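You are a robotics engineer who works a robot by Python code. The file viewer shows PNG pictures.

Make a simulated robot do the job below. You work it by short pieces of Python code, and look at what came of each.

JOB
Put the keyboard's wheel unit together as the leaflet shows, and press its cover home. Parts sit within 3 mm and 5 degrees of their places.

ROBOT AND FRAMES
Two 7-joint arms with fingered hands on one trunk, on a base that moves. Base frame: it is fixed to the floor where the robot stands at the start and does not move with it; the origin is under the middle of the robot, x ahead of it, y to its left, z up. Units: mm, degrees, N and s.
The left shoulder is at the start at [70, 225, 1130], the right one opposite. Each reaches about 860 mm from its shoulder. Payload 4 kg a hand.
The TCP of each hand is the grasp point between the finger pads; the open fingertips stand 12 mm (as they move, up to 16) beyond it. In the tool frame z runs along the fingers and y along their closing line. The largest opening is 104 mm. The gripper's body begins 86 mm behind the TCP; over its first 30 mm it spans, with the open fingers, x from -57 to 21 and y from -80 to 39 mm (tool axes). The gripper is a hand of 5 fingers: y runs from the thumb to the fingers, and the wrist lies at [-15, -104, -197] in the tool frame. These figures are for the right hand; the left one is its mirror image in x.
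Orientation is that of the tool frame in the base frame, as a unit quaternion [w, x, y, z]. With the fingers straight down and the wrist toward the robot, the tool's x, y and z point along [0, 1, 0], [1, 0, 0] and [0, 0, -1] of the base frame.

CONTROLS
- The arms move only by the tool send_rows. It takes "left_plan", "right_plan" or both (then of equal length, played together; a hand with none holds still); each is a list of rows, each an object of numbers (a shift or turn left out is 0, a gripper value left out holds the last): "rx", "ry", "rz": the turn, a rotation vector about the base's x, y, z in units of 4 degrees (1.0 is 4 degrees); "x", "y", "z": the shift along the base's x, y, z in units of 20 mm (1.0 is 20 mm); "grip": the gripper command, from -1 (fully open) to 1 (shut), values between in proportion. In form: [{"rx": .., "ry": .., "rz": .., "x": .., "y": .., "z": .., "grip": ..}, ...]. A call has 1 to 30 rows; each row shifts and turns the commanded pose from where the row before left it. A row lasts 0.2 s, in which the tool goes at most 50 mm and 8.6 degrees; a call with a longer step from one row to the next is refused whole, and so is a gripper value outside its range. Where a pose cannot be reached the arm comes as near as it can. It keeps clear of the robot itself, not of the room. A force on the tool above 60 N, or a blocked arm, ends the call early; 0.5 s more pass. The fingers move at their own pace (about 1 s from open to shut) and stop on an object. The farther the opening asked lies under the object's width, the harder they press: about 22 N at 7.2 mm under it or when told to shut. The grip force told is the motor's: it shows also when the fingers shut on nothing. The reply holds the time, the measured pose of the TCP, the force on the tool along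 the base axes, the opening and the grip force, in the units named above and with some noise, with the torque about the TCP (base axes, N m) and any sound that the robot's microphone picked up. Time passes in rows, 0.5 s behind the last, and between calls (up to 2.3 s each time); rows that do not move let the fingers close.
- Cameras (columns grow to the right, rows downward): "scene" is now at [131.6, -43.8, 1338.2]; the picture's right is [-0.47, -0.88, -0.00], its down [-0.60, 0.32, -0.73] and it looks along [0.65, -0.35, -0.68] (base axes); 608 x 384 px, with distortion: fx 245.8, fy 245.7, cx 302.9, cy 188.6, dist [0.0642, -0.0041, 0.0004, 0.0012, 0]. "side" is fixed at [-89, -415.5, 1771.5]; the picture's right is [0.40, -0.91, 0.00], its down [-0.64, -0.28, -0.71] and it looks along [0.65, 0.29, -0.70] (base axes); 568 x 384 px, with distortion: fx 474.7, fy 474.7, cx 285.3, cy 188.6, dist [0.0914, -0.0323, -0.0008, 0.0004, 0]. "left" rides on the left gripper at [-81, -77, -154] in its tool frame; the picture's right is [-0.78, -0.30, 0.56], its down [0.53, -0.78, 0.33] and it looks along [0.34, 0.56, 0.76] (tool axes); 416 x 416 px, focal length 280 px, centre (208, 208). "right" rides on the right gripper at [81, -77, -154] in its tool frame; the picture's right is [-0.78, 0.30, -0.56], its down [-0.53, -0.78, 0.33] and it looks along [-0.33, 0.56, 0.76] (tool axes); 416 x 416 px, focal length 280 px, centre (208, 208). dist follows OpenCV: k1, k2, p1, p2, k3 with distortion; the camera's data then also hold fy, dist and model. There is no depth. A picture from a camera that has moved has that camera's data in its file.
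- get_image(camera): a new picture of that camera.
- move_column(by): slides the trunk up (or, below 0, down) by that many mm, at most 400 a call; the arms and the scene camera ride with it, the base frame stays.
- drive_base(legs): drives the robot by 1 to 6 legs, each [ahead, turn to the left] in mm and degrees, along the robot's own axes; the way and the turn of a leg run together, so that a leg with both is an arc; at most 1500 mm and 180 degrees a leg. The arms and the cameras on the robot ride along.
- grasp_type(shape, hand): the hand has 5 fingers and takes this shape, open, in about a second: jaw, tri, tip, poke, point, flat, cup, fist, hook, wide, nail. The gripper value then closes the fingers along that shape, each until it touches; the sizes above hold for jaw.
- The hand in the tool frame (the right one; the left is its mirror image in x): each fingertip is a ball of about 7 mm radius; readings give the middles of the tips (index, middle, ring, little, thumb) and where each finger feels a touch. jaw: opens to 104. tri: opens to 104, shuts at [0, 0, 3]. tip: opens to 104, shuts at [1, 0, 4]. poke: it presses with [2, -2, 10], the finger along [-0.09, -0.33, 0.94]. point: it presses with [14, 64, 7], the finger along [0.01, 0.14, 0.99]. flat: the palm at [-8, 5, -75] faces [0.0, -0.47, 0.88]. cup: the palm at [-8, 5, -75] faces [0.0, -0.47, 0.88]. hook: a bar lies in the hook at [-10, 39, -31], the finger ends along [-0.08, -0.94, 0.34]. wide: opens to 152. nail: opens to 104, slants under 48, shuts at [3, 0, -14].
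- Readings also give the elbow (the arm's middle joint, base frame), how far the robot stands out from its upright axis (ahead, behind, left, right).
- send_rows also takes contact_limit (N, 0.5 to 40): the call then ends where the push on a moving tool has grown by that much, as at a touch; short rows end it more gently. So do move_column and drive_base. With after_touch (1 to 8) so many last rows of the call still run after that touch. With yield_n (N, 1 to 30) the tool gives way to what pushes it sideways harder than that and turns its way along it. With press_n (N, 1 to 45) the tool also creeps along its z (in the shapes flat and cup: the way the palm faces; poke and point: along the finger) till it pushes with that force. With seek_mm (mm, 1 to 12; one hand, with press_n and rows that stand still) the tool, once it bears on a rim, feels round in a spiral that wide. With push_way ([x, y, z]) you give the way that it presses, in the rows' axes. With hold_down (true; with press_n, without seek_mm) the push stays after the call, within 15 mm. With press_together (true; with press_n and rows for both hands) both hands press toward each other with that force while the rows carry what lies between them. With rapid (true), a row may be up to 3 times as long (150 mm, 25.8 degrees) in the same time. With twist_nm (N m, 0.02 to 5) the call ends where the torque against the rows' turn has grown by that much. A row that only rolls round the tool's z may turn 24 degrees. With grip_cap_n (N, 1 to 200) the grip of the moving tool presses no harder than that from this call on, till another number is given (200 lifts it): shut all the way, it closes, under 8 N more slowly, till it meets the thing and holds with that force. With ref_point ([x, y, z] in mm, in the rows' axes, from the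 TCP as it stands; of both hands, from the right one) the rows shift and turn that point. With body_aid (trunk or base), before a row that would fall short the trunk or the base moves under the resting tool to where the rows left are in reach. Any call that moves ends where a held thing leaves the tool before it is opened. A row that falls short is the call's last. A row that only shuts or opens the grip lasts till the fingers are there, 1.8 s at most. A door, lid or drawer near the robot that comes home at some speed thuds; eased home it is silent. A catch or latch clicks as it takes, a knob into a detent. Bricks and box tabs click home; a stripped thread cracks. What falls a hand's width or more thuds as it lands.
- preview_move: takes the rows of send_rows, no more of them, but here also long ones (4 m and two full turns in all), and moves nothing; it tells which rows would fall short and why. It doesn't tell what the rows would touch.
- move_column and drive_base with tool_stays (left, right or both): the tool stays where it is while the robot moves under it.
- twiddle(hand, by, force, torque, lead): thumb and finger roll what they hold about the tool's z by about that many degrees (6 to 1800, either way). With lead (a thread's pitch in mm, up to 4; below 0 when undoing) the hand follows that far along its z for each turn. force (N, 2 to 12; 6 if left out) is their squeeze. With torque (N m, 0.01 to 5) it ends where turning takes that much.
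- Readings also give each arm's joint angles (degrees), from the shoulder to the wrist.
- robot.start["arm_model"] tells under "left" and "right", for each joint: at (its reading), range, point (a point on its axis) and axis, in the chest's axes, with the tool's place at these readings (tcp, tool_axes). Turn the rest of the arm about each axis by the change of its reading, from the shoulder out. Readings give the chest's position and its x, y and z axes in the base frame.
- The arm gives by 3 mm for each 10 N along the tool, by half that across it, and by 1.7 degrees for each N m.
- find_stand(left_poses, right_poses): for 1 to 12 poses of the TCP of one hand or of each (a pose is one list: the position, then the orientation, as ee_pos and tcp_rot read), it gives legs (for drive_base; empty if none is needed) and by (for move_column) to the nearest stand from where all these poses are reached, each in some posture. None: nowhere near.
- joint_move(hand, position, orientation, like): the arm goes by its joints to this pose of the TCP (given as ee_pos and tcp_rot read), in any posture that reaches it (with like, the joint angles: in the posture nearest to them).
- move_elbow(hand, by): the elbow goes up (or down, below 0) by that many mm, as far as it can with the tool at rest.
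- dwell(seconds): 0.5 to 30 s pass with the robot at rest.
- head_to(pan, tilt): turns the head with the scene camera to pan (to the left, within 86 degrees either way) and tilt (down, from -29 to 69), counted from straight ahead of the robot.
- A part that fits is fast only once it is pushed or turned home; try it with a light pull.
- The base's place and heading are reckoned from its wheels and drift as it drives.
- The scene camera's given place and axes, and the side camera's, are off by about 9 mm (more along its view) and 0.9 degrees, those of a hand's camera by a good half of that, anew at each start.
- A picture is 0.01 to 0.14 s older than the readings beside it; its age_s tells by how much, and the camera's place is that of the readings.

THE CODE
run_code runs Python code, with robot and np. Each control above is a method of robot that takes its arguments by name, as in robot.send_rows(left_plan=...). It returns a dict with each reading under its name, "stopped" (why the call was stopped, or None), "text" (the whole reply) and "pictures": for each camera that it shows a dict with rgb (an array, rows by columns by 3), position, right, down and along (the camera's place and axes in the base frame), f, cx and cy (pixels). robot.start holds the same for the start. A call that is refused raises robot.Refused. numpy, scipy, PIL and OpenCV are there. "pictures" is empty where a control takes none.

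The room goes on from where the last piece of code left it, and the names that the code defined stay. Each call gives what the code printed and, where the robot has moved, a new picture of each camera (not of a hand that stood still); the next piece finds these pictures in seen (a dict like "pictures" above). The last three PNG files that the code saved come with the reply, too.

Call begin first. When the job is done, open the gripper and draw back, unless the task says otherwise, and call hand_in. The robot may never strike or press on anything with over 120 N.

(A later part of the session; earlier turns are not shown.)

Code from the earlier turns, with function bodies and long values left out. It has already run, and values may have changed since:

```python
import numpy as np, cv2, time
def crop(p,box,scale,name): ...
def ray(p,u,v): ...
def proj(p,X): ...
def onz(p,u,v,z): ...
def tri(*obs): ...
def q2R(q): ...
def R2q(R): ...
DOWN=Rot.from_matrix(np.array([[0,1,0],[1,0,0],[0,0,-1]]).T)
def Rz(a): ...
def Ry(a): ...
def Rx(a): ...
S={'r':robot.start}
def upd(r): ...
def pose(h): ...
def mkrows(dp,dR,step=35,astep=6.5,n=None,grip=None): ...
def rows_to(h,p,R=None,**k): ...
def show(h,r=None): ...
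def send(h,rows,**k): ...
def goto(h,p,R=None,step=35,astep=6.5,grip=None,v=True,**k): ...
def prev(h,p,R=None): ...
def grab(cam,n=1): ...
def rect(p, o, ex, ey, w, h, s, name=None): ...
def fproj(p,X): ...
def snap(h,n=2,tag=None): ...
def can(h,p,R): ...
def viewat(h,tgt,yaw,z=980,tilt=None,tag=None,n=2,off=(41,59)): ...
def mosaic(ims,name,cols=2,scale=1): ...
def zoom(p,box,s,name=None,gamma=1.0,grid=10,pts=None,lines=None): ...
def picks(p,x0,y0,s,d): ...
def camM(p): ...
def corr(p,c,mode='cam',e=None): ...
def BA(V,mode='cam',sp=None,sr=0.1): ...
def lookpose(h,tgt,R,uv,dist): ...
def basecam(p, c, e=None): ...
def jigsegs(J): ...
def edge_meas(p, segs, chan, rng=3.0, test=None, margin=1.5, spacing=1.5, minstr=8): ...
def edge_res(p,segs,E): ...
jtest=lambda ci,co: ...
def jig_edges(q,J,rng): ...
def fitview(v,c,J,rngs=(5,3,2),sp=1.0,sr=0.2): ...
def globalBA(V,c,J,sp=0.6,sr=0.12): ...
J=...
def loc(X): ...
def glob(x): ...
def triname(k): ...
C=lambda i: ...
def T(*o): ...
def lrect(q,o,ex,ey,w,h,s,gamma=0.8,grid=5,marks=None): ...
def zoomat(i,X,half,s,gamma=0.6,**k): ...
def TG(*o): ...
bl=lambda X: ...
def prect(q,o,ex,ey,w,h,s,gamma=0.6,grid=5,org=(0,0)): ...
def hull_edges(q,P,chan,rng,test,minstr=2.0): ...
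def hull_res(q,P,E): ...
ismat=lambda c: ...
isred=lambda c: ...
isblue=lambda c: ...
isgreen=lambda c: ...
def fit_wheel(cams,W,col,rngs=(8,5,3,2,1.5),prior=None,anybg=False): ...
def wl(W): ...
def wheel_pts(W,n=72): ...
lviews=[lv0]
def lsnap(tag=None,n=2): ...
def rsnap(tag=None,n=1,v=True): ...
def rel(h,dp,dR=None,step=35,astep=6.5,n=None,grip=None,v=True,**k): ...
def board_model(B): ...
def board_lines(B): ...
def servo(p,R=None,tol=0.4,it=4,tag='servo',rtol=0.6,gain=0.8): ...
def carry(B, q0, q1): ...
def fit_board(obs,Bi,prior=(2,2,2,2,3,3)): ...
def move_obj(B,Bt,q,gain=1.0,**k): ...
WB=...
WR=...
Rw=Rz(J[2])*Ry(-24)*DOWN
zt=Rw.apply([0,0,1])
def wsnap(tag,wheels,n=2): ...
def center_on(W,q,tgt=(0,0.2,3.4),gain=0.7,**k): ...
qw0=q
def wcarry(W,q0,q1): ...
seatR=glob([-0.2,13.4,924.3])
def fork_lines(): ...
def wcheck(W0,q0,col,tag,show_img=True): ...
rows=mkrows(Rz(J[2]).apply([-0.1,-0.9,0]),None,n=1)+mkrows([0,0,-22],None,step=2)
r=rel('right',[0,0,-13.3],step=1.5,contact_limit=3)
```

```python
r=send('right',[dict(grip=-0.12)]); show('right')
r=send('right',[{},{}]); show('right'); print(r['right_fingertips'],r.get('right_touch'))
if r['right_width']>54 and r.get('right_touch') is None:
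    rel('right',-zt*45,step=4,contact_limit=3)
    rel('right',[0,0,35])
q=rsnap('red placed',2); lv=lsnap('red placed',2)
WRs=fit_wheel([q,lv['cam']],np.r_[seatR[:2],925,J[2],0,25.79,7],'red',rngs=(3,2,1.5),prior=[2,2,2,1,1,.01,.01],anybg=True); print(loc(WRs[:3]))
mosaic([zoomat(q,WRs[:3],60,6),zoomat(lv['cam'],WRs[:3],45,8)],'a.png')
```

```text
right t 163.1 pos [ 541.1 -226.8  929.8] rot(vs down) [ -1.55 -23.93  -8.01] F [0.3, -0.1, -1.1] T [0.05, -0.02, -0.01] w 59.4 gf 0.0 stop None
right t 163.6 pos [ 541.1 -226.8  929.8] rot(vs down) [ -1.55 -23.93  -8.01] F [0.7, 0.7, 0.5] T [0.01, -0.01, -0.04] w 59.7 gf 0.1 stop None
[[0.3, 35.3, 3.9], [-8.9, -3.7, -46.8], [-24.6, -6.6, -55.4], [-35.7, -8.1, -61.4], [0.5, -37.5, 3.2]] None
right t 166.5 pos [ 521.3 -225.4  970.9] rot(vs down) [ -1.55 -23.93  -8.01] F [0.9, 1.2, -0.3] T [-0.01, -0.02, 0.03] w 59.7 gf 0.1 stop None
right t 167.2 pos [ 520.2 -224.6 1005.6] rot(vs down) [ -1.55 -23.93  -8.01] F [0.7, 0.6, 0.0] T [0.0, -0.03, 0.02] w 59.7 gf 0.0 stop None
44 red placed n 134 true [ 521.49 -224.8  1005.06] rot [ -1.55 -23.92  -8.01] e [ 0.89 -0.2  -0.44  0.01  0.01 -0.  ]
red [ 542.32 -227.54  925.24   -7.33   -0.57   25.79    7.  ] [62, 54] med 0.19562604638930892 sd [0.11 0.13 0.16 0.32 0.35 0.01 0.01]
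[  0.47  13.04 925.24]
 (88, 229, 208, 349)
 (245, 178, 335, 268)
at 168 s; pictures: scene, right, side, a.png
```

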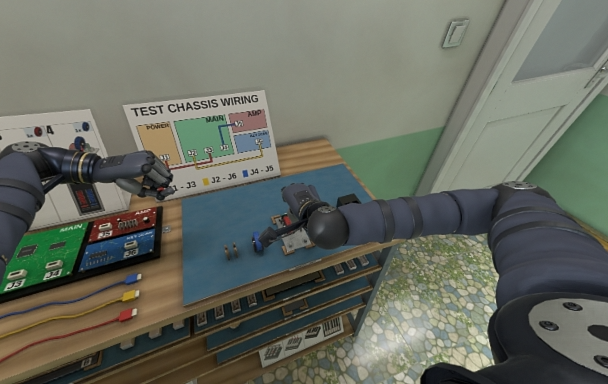

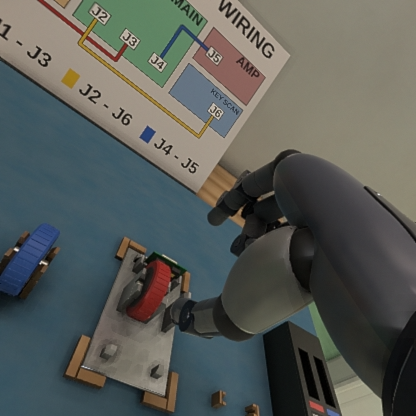

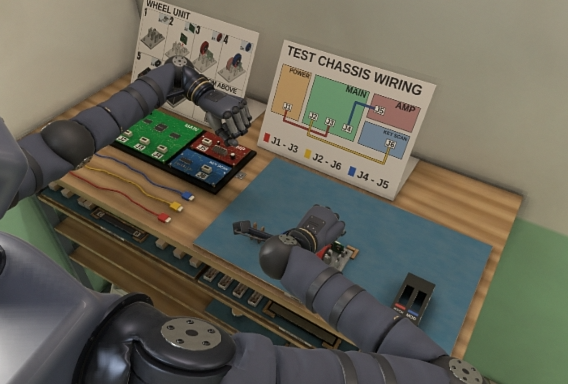

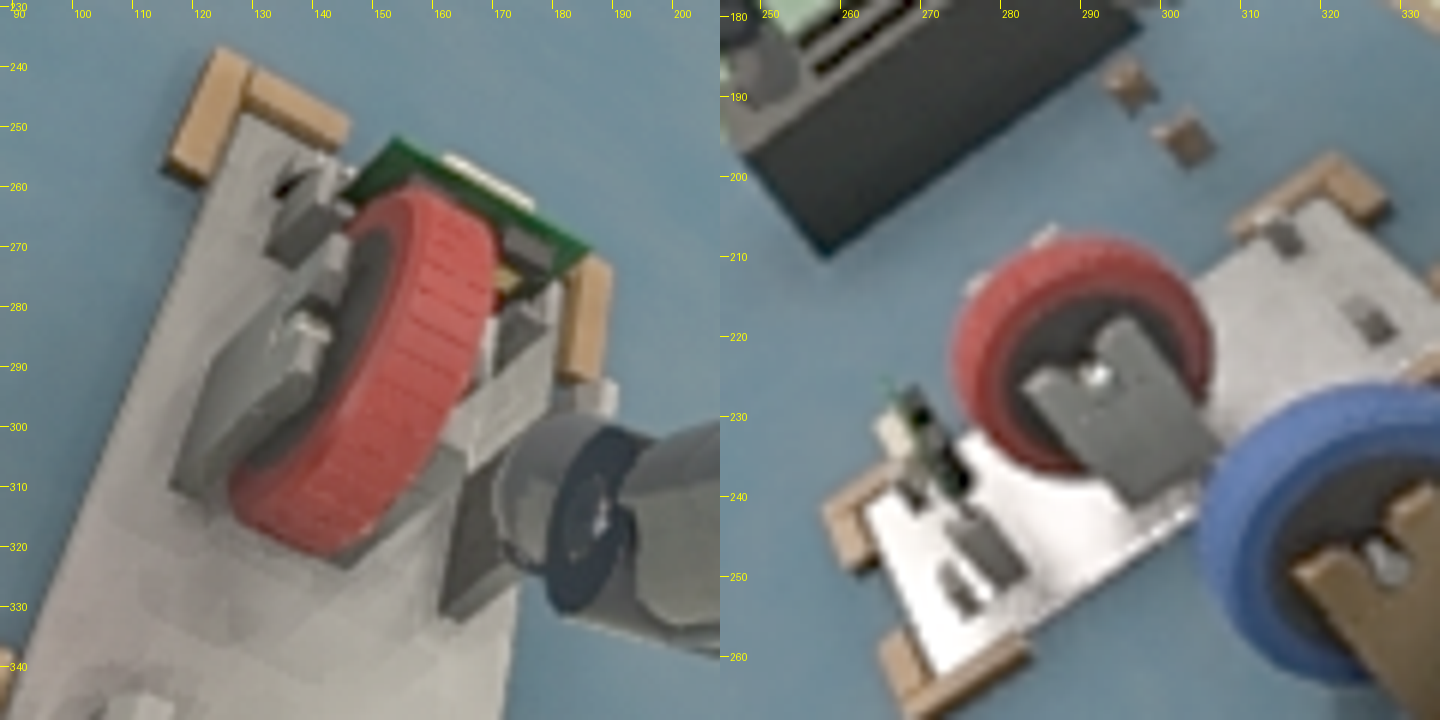

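```python
send('right',[dict(grip=-0.25)])
gB=WB[:3]-Rw.apply([0,0,3.4])
assert can('right',gB-zt*80,Rw)
goto('right',gB-zt*80,None)
rel('right',zt*40,step=12)
q=wsnap('blue near',[(WB,'blue')])
t=gB-zt*12-q['tcp_true']; t=zt*(t@zt)+0.7*(t-zt*(t@zt))
rel('right',t,step=5,contact_limit=3)
q=wsnap('blue near',[(WB,'blue')])
center_on(WB,q,step=3,contact_limit=3)
q=wsnap('blue at',[(WB,'blue')])
for _ in range(3):
    t=q['R_true'].inv().apply(WB[:3]-q['tcp_true'])-np.array((0,0.2,3.4))
    if np.abs(t).max()<0.8: break
    center_on(WB,q,step=3,contact_limit=3,gain=0.6); q=wsnap('blue at',[(WB,'blue')])
lv=lsnap('blue')
mosaic([zoomat(q,WB[:3],70,5,lines=wl(WB)),zoomat(lv['cam'],WB[:3],50,7)],'a.png')
```

```text
right t 169.8 pos [ 501.  -126.6 1000.7] rot(vs down) [ -1.72 -23.93  -8.01] F [0.0, -0.5, 0.1] T [0.01, -0.02, -0.03] w 66.7 gf 0.1 stop None
right t 170.9 pos [ 516.5 -133.   961.3] rot(vs down) [ -1.63 -23.85  -8.01] F [0.0, 0.2, -0.7] T [0.03, 0.02, 0.0] w 66.7 gf 0.1 stop None
45 blue near 88 [60] true [ 517.58 -132.21  961.49] rot [ 0.14 -0.03 -0.18] e [ 1.28  0.69 -0.21 -0.   -0.04  0.03]
  blue in tool [ 0.71 -0.12 42.12]
right t 173.1 pos [ 528.  -132.9  937.5] rot(vs down) [ -1.55 -23.93  -8.01] F [0.7, -0.2, -0.8] T [0.01, 0.01, -0.01] w 66.7 gf 0.0 stop None
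46 blue near 95 [55] true [ 528.26 -133.28  937.11] rot [ 0.19 -0.09 -0.23] e [ 0.36 -0.38 -0.49  0.04 -0.11 -0.01]
  blue in tool [ 0.33 -0.02 15.49]
right t 175.0 pos [ 534.3 -134.5  925.9] rot(vs down) [ -1.55 -23.93  -8.01] F [-0.1, -0.6, -0.4] T [-0.02, -0.04, 0.02] w 66.7 gf 0.1 stop None
47 blue at 86 [38] true [ 534.03 -133.19  926.3 ] rot [ 0.22 -0.09 -0.26] e [-0.27  1.01  0.5   0.07 -0.1  -0.05]
  blue in tool [-0.54 -0.81  3.29]
right t 176.0 pos [ 533.1 -133.2  925.8] rot(vs down) [ -1.55 -23.93  -8.01] F [-0.1, 0.3, -0.3] T [0.02, -0.01, 0.04] w 66.7 gf 0.0 stop None
48 blue at 85 [36] true [ 533.22 -132.53  926.15] rot [ 0.23 -0.05 -0.21] e [ 0.22  0.57  0.45  0.08 -0.07  0.01]
  blue in tool [-1.08  0.07  3.51]
right t 177.0 pos [ 532.7 -133.9  926.6] rot(vs down) [ -1.55 -23.93  -8.01] F [0.1, -0.2, 0.4] T [0.03, -0.01, -0.01] w 66.7 gf 0.1 stop None
49 blue at 87 [36] true [ 533.13 -133.45  926.8 ] rot [ 0.22 -0.08 -0.23] e [ 0.13  0.55  0.3   0.08 -0.09 -0.01]
  blue in tool [-0.17 -0.25  4.1 ]
 (130, 189, 270, 329)
 (275, 194, 375, 294)
at 178 s; pictures: scene, right, side, a.png
```

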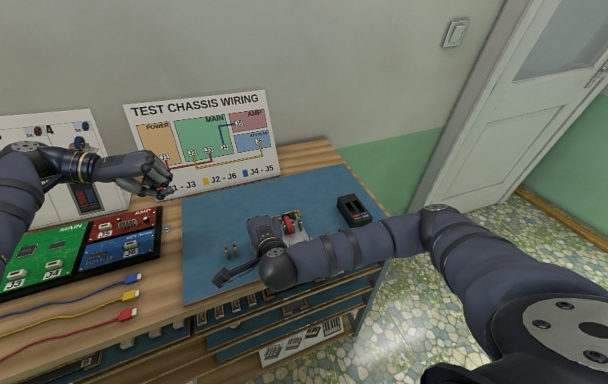

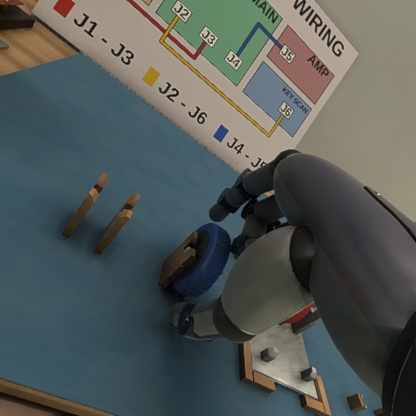

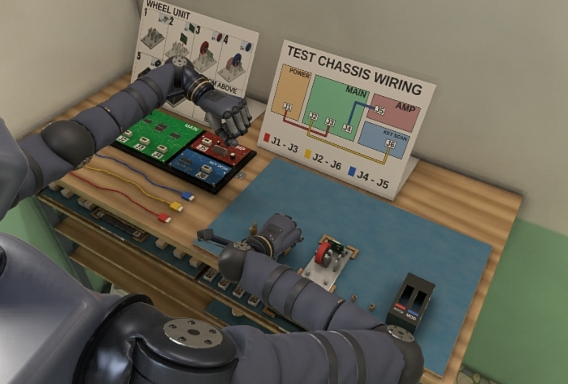

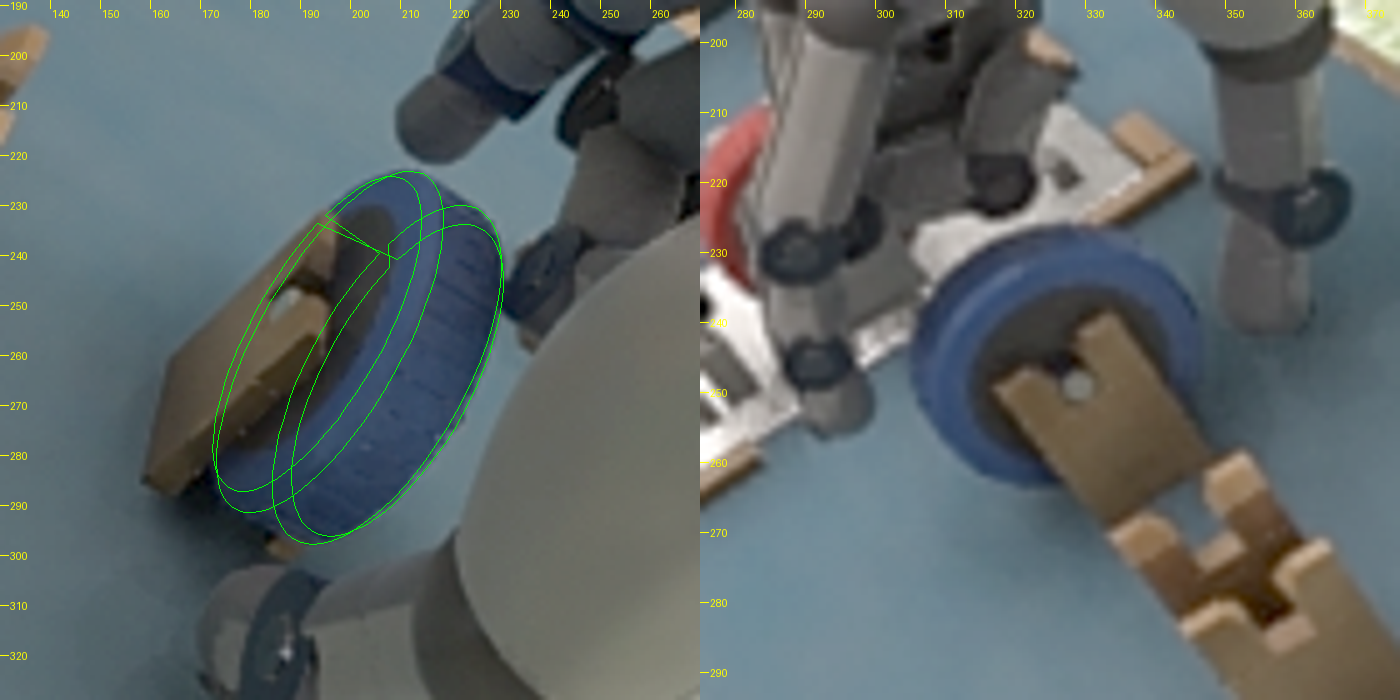

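```python
qb0=q
r=send('right',[dict(grip=0.25)],grip_cap_n=7); show('right')
r=send('right',[{},{},{}]); show('right'); print(r['right_fingertips'],r.get('right_touch'))
assert 42<r['right_width']<50 and r['right_grip_force']>4
rel('right',[0,0,16],step=3,contact_limit=6)
rel('right',[0,0,55],step=8)
print(S['r']['right_fingertips'],S['r'].get('right_touch'))
q,Wc,Wf=wcheck(WB,qb0,'blue','blue lifted',show_img=False)
mosaic([zoomat(q,Wc[:3],60,6,lines=wl(Wc)),zoomat(lviews[-1]['cam'],Wc[:3],45,8,lines=wl(Wc))],'a.png')
```

```text
right t 179.1 pos [ 532.9 -134.   926.4] rot(vs down) [ -1.55 -23.93  -8.01] F [0.0, -0.3, -0.4] T [-0.02, 0.0, 0.0] w 44.6 gf 7.4 stop None
right t 179.9 pos [ 532.9 -134.   926.4] rot(vs down) [ -1.55 -23.93  -8.01] F [0.3, 0.6, 0.0] T [0.01, 0.03, 0.04] w 44.6 gf 6.6 stop None
[[-0.1, 29.5, 4.5], [-8.0, -3.1, -58.1], [-24.8, -6.1, -65.3], [-36.8, -6.5, -70.2], [-0.1, -30.7, 3.0]] [[0.1, 25.3, 3.8], None, None, None, [-0.8, -24.7, 3.0]]
right t 181.6 pos [ 532.4 -134.3  942.1] rot(vs down) [ -1.55 -23.93  -8.01] F [-0.8, 0.2, -0.1] T [-0.02, -0.02, -0.04] w 44.6 gf 6.7 stop None
right t 183.5 pos [ 531.8 -134.3  998.5] rot(vs down) [ -1.55 -23.93  -8.01] F [-0.5, -0.1, 0.6] T [-0.04, 0.02, -0.03] w 44.9 gf 7.0 stop None
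[[-0.1, 29.5, 4.5], [-8.3, -1.7, -59.5], [-25.0, -4.1, -65.2], [-36.8, -6.5, -70.2], [-0.8, -31.8, 2.4]] [[-0.4, 24.3, 4.5], None, None, None, [-0.9, -26.1, 3.3]]
blue [ 535.   -134.49  994.38   -6.82    0.01   25.75    6.89] [46, 61] med 0.22794689964402892 sd [0.11 0.1  0.12 0.32 0.33 0.01 0.01]
carried [-20.31 104.52 994.68] fit [-19.53 104.21 994.38] [-6.82  0.01] F [-0.23, 0.1, 0.04] jig n 31
 (140, 199, 260, 319)
 (251, 160, 341, 250)
at 184 s; pictures: scene, right, side, a.png
```

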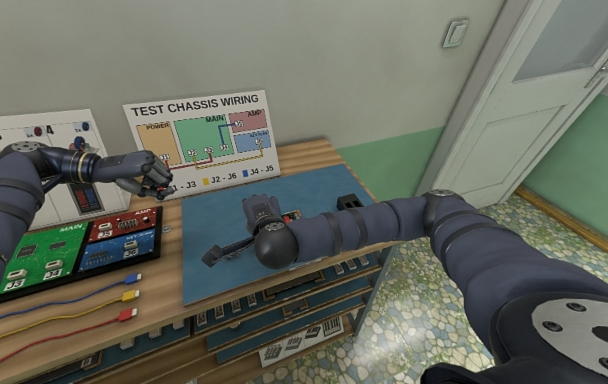

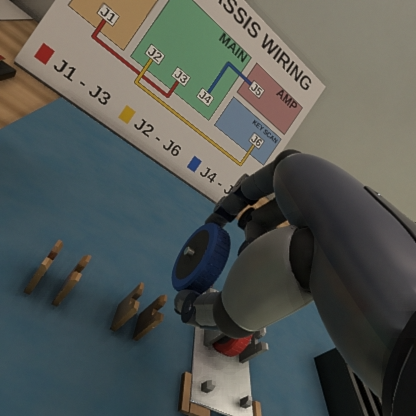

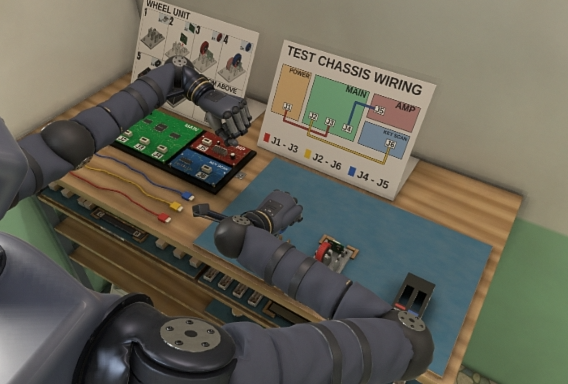

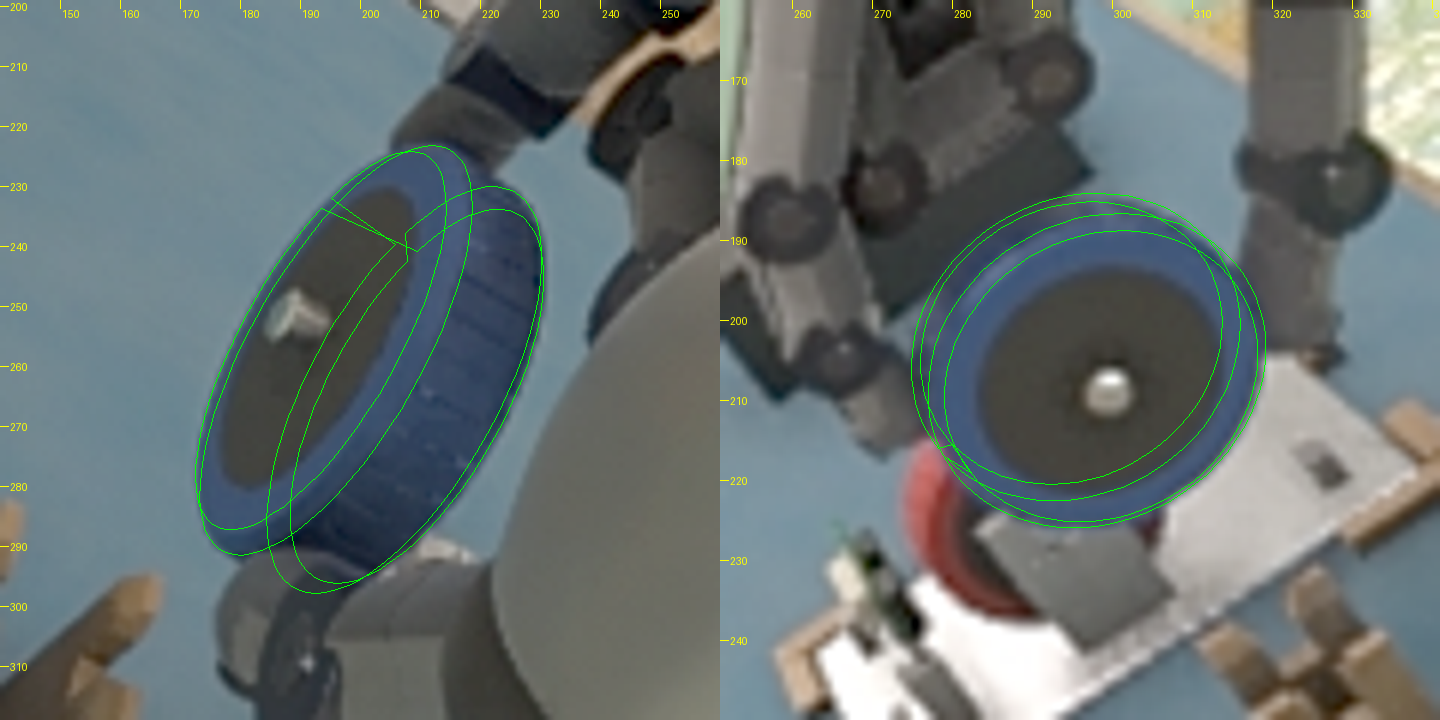

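```python
seatB=glob([0,-12.7,925.2])
d=seatB-(Wc[:3]+Wf[:3])/2; d[2]=0
rel('right',d,step=15)
rel('right',[0,0,-15],step=5,contact_limit=3)
q,Wc,Wf=wcheck(WB,qb0,'blue','blue over',show_img=False)
d=seatB-(Wc[:3]+Wf[:3])/2; d[2]=0
r=send('right',mkrows(d*0.8,None,n=1)+mkrows([0,0,962-Wc[2]],None,step=3),contact_limit=3); show('right')
q,Wc,Wf=wcheck(WB,qb0,'blue','blue over')
```

```text
right t 186.5 pos [ 534.9 -252.1  998.2] rot(vs down) [ -1.55 -23.93  -8.01] F [0.6, 0.1, -0.2] T [0.03, -0.01, 0.0] w 44.4 gf 6.8 stop None
right t 187.5 pos [ 536.8 -252.1  982.2] rot(vs down) [ -1.47 -23.85  -8.01] F [-0.7, -0.3, -1.1] T [0.01, -0.02, 0.05] w 44.4 gf 7.1 stop None
blue [ 538.54 -252.15  978.54   -7.91   -0.28   25.75    6.89] [51, 67] med 0.21935438922659523 sd [0.11 0.11 0.12 0.3  0.33 0.01 0.01]
carried [  0.18 -12.6  978.28] fit [  0.1  -11.86 978.54] [-7.91 -0.28] F [0.19, -0.02, -0.48] jig n 143
right t 190.3 pos [ 538.6 -253.8  967.1] rot(vs down) [ -1.55 -23.93  -8.01] F [-0.8, -0.7, -0.2] T [-0.01, 0.02, 0.0] w 44.4 gf 6.7 stop None
blue [ 538.88 -253.28  962.76   -7.22   -1.05   25.75    6.89] [40, 56] med 0.3027733897298169 sd [0.14 0.15 0.15 0.35 0.59 0.01 0.01]
carried [  0.52 -13.26 962.83] fit [  0.6  -12.93 962.76] [-7.22 -1.05] F [-0.23, -0.14, -0.22] jig n 162
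 (130, 208, 250, 328)
 (231, 160, 321, 250)
 (130, 208, 250, 328)
 (231, 160, 321, 250)
at 191 s; pictures: scene, right, side, a.png
```

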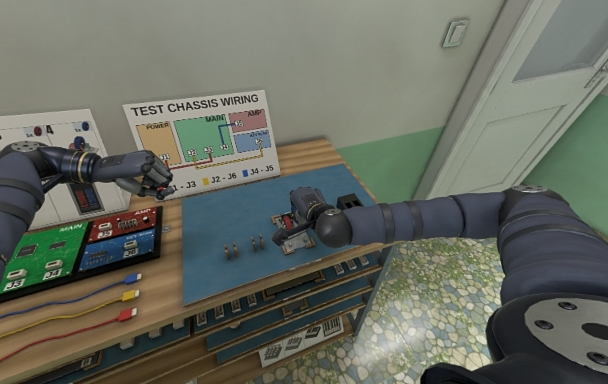

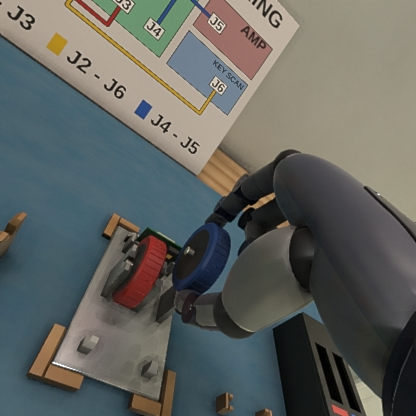

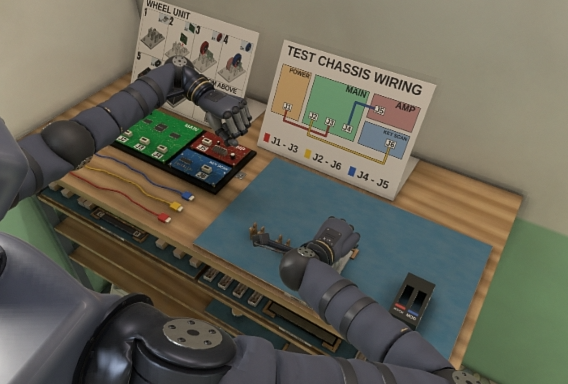

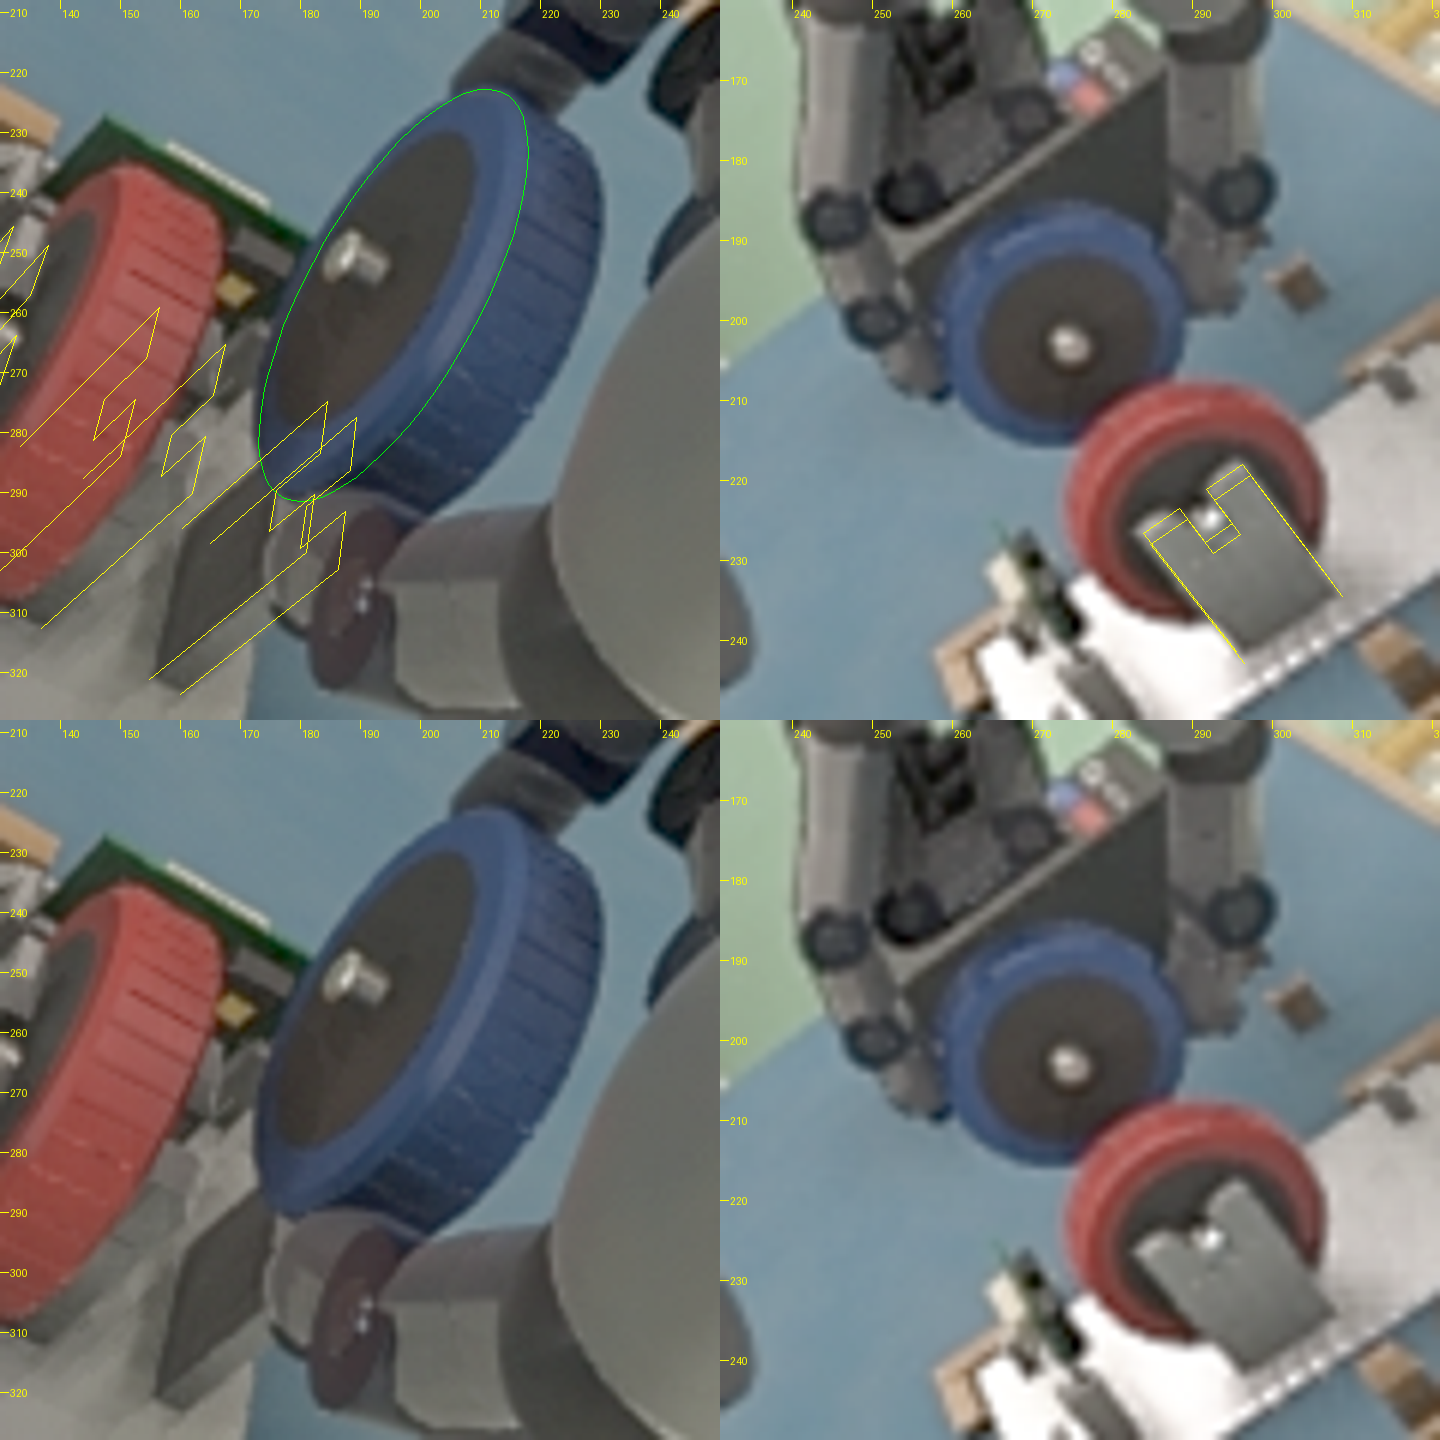

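```python
r=rel('right',Rz(J[2]).apply([-0.2,0.1,0])+[0,0,-23.5],step=2,contact_limit=3); print(r.get('right_touch'))
q,Wc,Wf=wcheck(WB,qb0,'blue','blue in gap')
```

```text
right t 194.1 pos [ 537.  -252.4  942.6] rot(vs down) [ -1.55 -23.93  -8.01] F [-0.5, -0.3, 0.0] T [0.01, 0.02, -0.03] w 44.4 gf 7.2 stop None
[[-0.4, 24.9, 3.9], None, None, None, [0.2, -26.0, 3.3]]
blue [ 538.9  -252.39  938.81   -7.36   -0.56   25.75    6.89] [31, 38] med 0.269371706889631 sd [0.2  0.3  0.16 0.41 1.19 0.01 0.01]
carried [  0.26 -12.41 938.99] fit [  0.5  -12.04 938.81] [-7.36 -0.56] F [-0.22, 0.31, -0.24] jig n 184
 (130, 208, 250, 328)
 (239, 170, 329, 260)
 (130, 208, 250, 328)
 (239, 170, 329, 260)
at 195 s; pictures: scene, right, side, a.png
```

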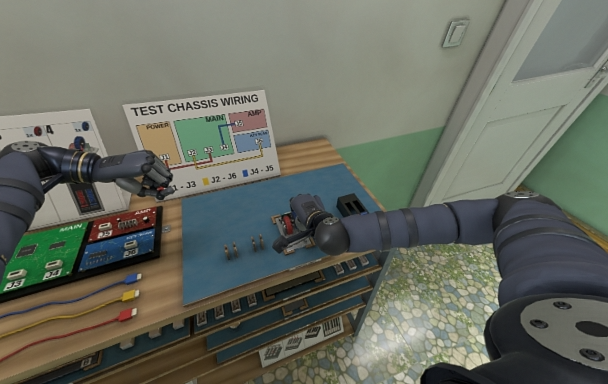

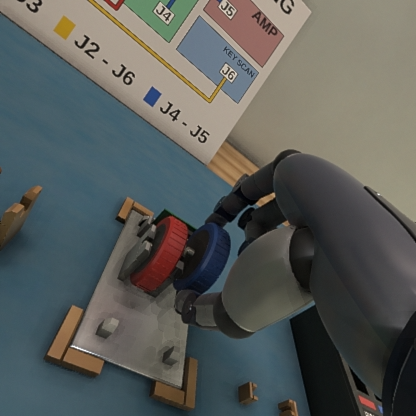

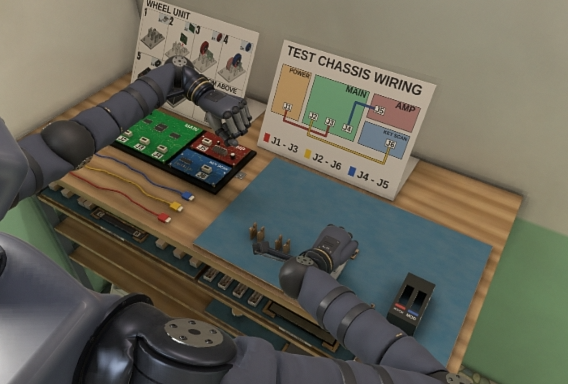

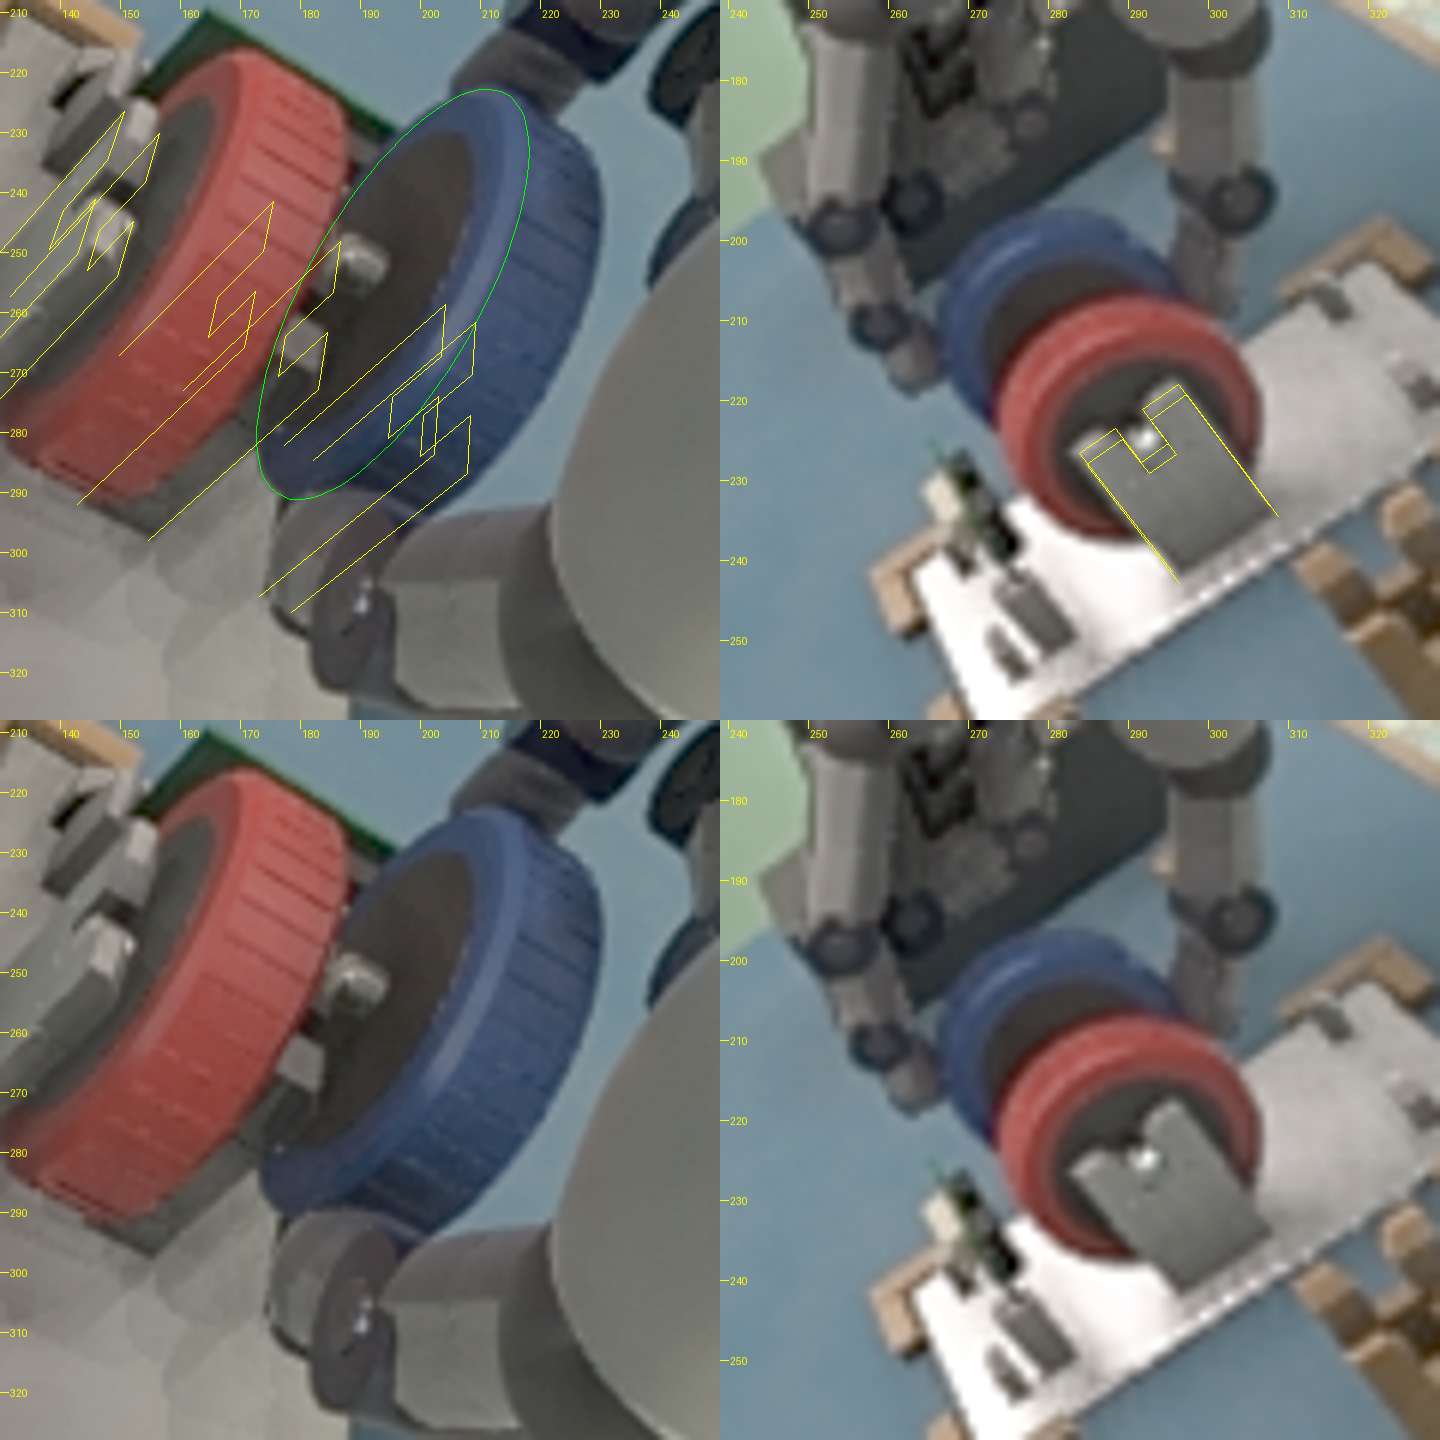

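```python
r=rel('right',Rz(J[2]).apply([-0.1,-0.3,0])+[0,0,-13],step=1.5,contact_limit=3); print(r.get('right_touch'))
q,Wc,Wf=wcheck(WB,qb0,'blue','blue in notch')
```

```text
right t 197.2 pos [ 536.6 -252.7  930. ] rot(vs down) [ -1.55 -23.93  -8.01] F [-0.8, 0.2, -0.1] T [-0.01, -0.04, -0.01] w 44.4 gf 7.1 stop None
[[0.1, 24.8, 3.8], None, None, None, [-0.1, -25.6, 3.1]]
blue [ 538.53 -251.12  926.43   -4.55    2.42   25.75    6.89] [23, 28] med 0.2948088802884454 sd [0.23 0.51 0.19 0.96 1.65 0.01 0.01]
carried [ -0.14 -12.46 926.58] fit [ -0.05 -10.84 926.43] [-4.55  2.42] F [-0.11, -0.18, -0.56] jig n 193
 (130, 208, 250, 328)
 (243, 175, 333, 265)
 (130, 208, 250, 328)
 (243, 175, 333, 265)
at 198 s; pictures: scene, right, side, a.png
```

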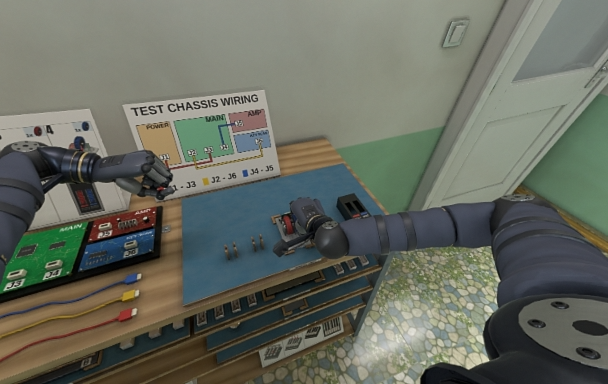

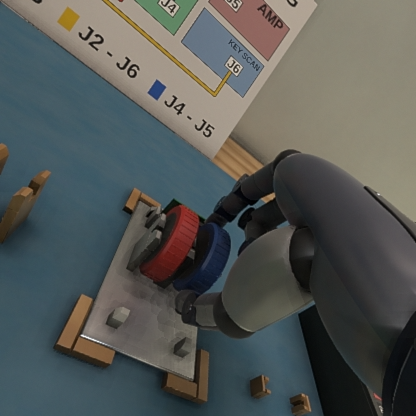

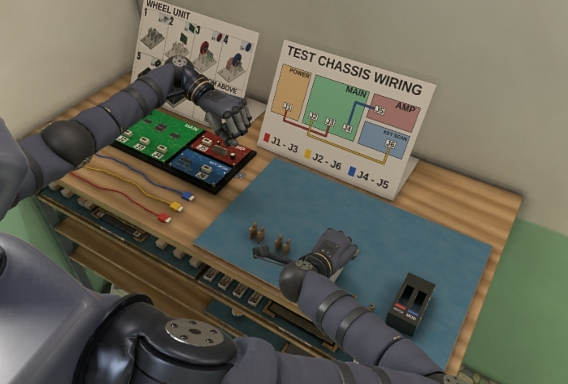

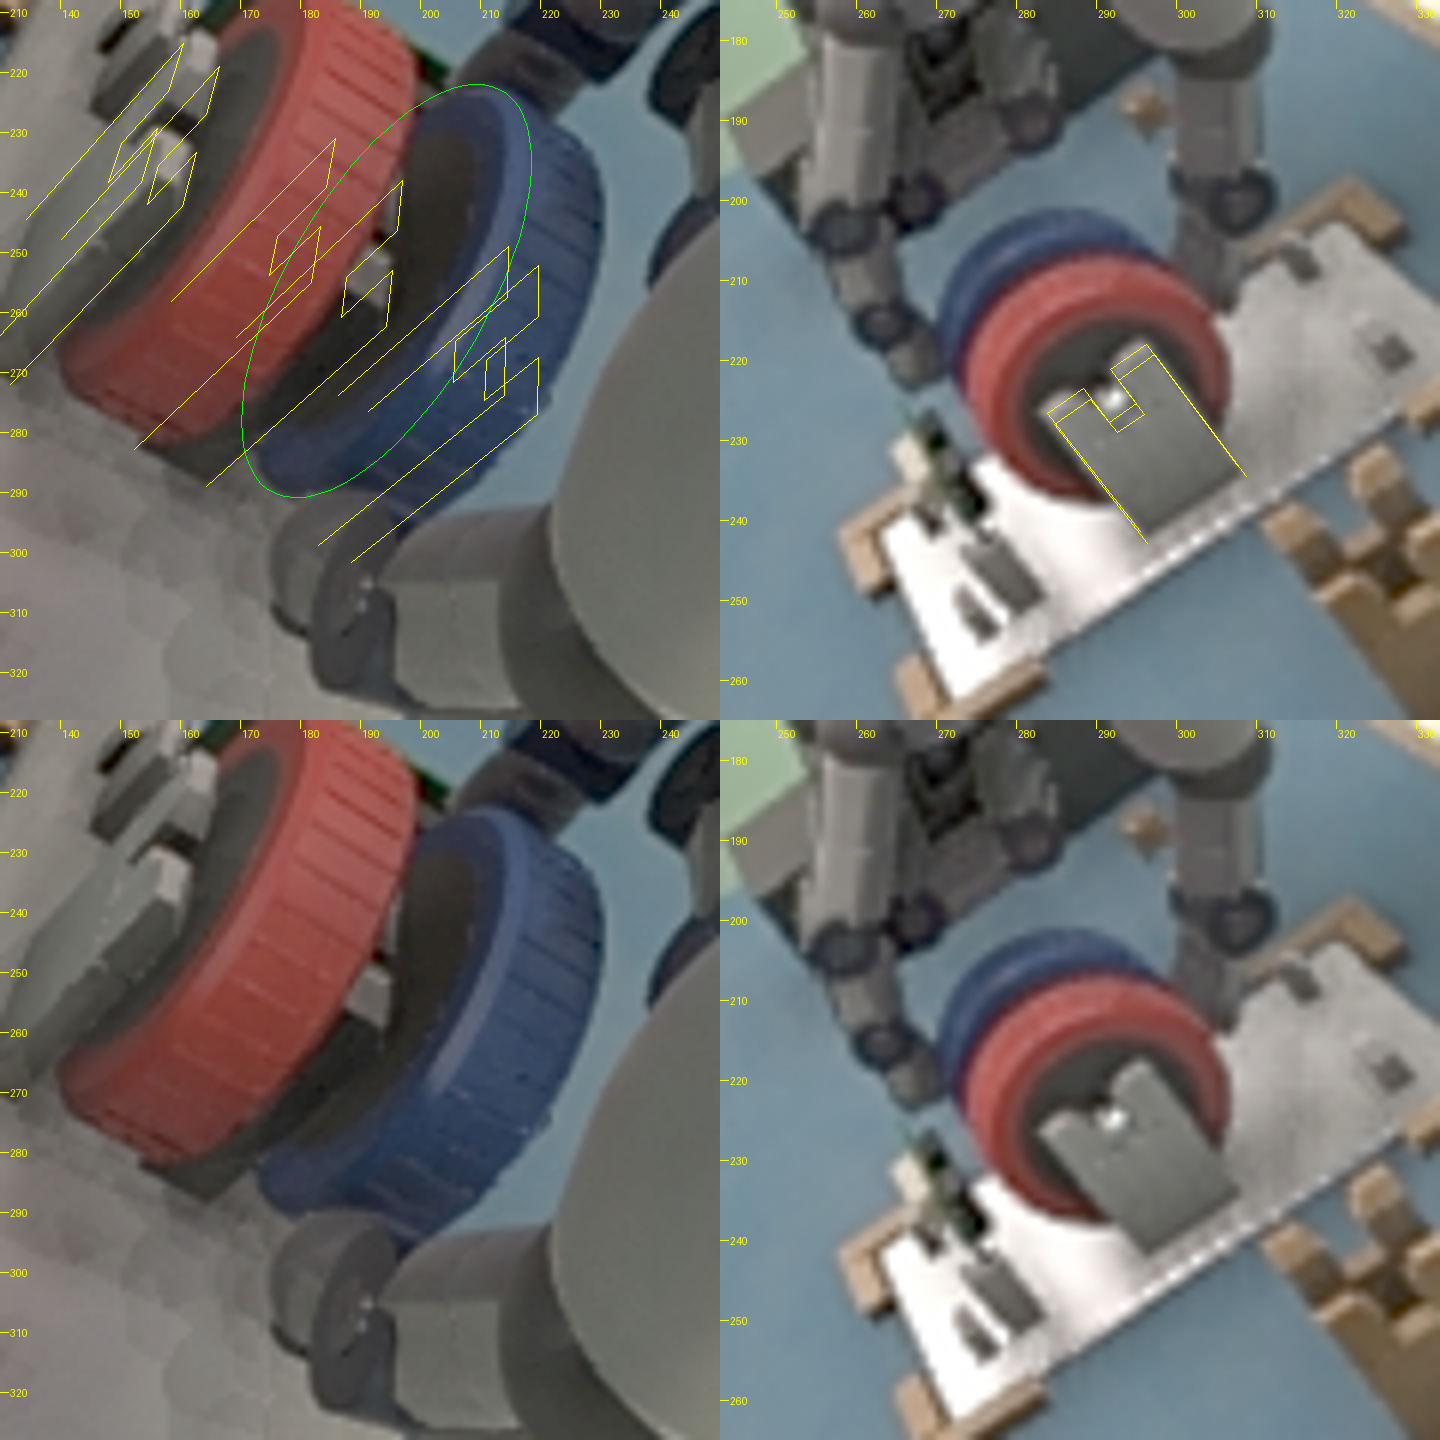

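```python
r=send('right',[dict(grip=-0.12)]); show('right')
r=send('right',[{},{}]); show('right'); print(r['right_fingertips'],r.get('right_touch'))
assert r['right_width']>54 and r.get('right_touch') is None
rel('right',-zt*45,step=4,contact_limit=3)
rel('right',[0,0,35])
send('right',[dict(grip=0.8)])
chk=[]
for yaw in (-8,40):
    R=Rz(yaw)*DOWN; p=np.r_[np.array([540,-240])-Rz(yaw).apply([30,70,0])[:2],1000]
    if can('right',p,R):
        goto('right',p,R); chk.append(rsnap('check',2))
lv=lsnap('check',2)
WRs=fit_wheel(chk+[lv['cam']],np.r_[seatR[:2],925,J[2],0,25.79,7],'red',rngs=(3,2,1.5),prior=[2,2,2,3,3,.01,.01],anybg=True); print(loc(WRs[:3]))
WBs=fit_wheel(chk+[lv['cam']],np.r_[seatB[:2],925,J[2],0,25.79,7],'blue',rngs=(3,2,1.5),prior=[2,2,2,3,3,.01,.01],anybg=True); print(loc(WBs[:3]))
mosaic([zoomat(c,glob([5,0,920]),70,5) for c in chk],'a.png')
```

```text
right t 199.5 pos [ 536.6 -252.6  930.3] rot(vs down) [ -1.55 -23.93  -8.01] F [0.1, -0.4, 0.3] T [0.01, 0.0, -0.01] w 58.8 gf 0.1 stop None
right t 200.1 pos [ 536.6 -252.6  930.3] rot(vs down) [ -1.55 -23.93  -8.01] F [-0.3, 0.1, -0.7] T [-0.06, 0.0, 0.0] w 58.4 gf 0.1 stop None
[[-0.2, 36.7, 3.4], [-8.7, -2.9, -47.0], [-24.8, -7.7, -56.1], [-36.6, -7.9, -63.2], [-0.1, -36.3, 3.2]] None
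right t 202.9 pos [ 516.8 -249.9  970.2] rot(vs down) [ -1.55 -23.93  -8.01] F [-0.6, 0.7, -0.7] T [-0.02, 0.02, -0.02] w 58.4 gf 0.1 stop None
right t 203.5 pos [ 519.5 -250.2 1008.3] rot(vs down) [ -1.55 -23.93  -8.01] F [-0.9, -0.4, 0.0] T [0.0, -0.02, -0.02] w 58.4 gf 0.0 stop None
right t 206.3 pos [ 499.4 -307.   998.9] rot(vs down) [ 0.    0.16 -7.95] F [0.7, 0.3, 0.3] T [0.0, 0.02, -0.03] w 10.8 gf 0.1 stop None
55 check n 173 true [ 499.65 -306.63  999.12] rot [-0.04  0.06 -8.08] e [ 0.35  0.37  0.12  0.03 -0.02 -0.06]
right t 208.9 pos [ 563.9 -310.9 1000.5] rot(vs down) [ 0.17 -0.17 40.31] F [-0.1, 0.8, -0.2] T [0.01, -0.02, 0.0] w 10.8 gf 0.0 stop None
56 check n 164 true [ 562.97 -311.96 1000.7 ] rot [ 0.09 -0.02 40.11] e [-0.73 -0.86  0.6  -0.02  0.05 -0.09]
red [ 542.32 -227.85  925.48   -8.3    -0.64   25.77    6.97] [79, 58, 54] med 0.16010750564139953 sd [0.08 0.11 0.13 0.19 0.36 0.04 0.03]
[  0.52  12.73 925.48]
blue [ 538.56 -253.36  925.01   -8.95   -2.55   25.79    6.99] [83, 60, 34] med 0.30313499710849534 sd [0.08 0.06 0.14 0.2  0.21 0.01 0.01]
[  0.29 -13.05 925.01]
 (33, 131, 173, 271)
 (36, 139, 176, 279)
at 210 s; pictures: scene, right, side, a.png
```

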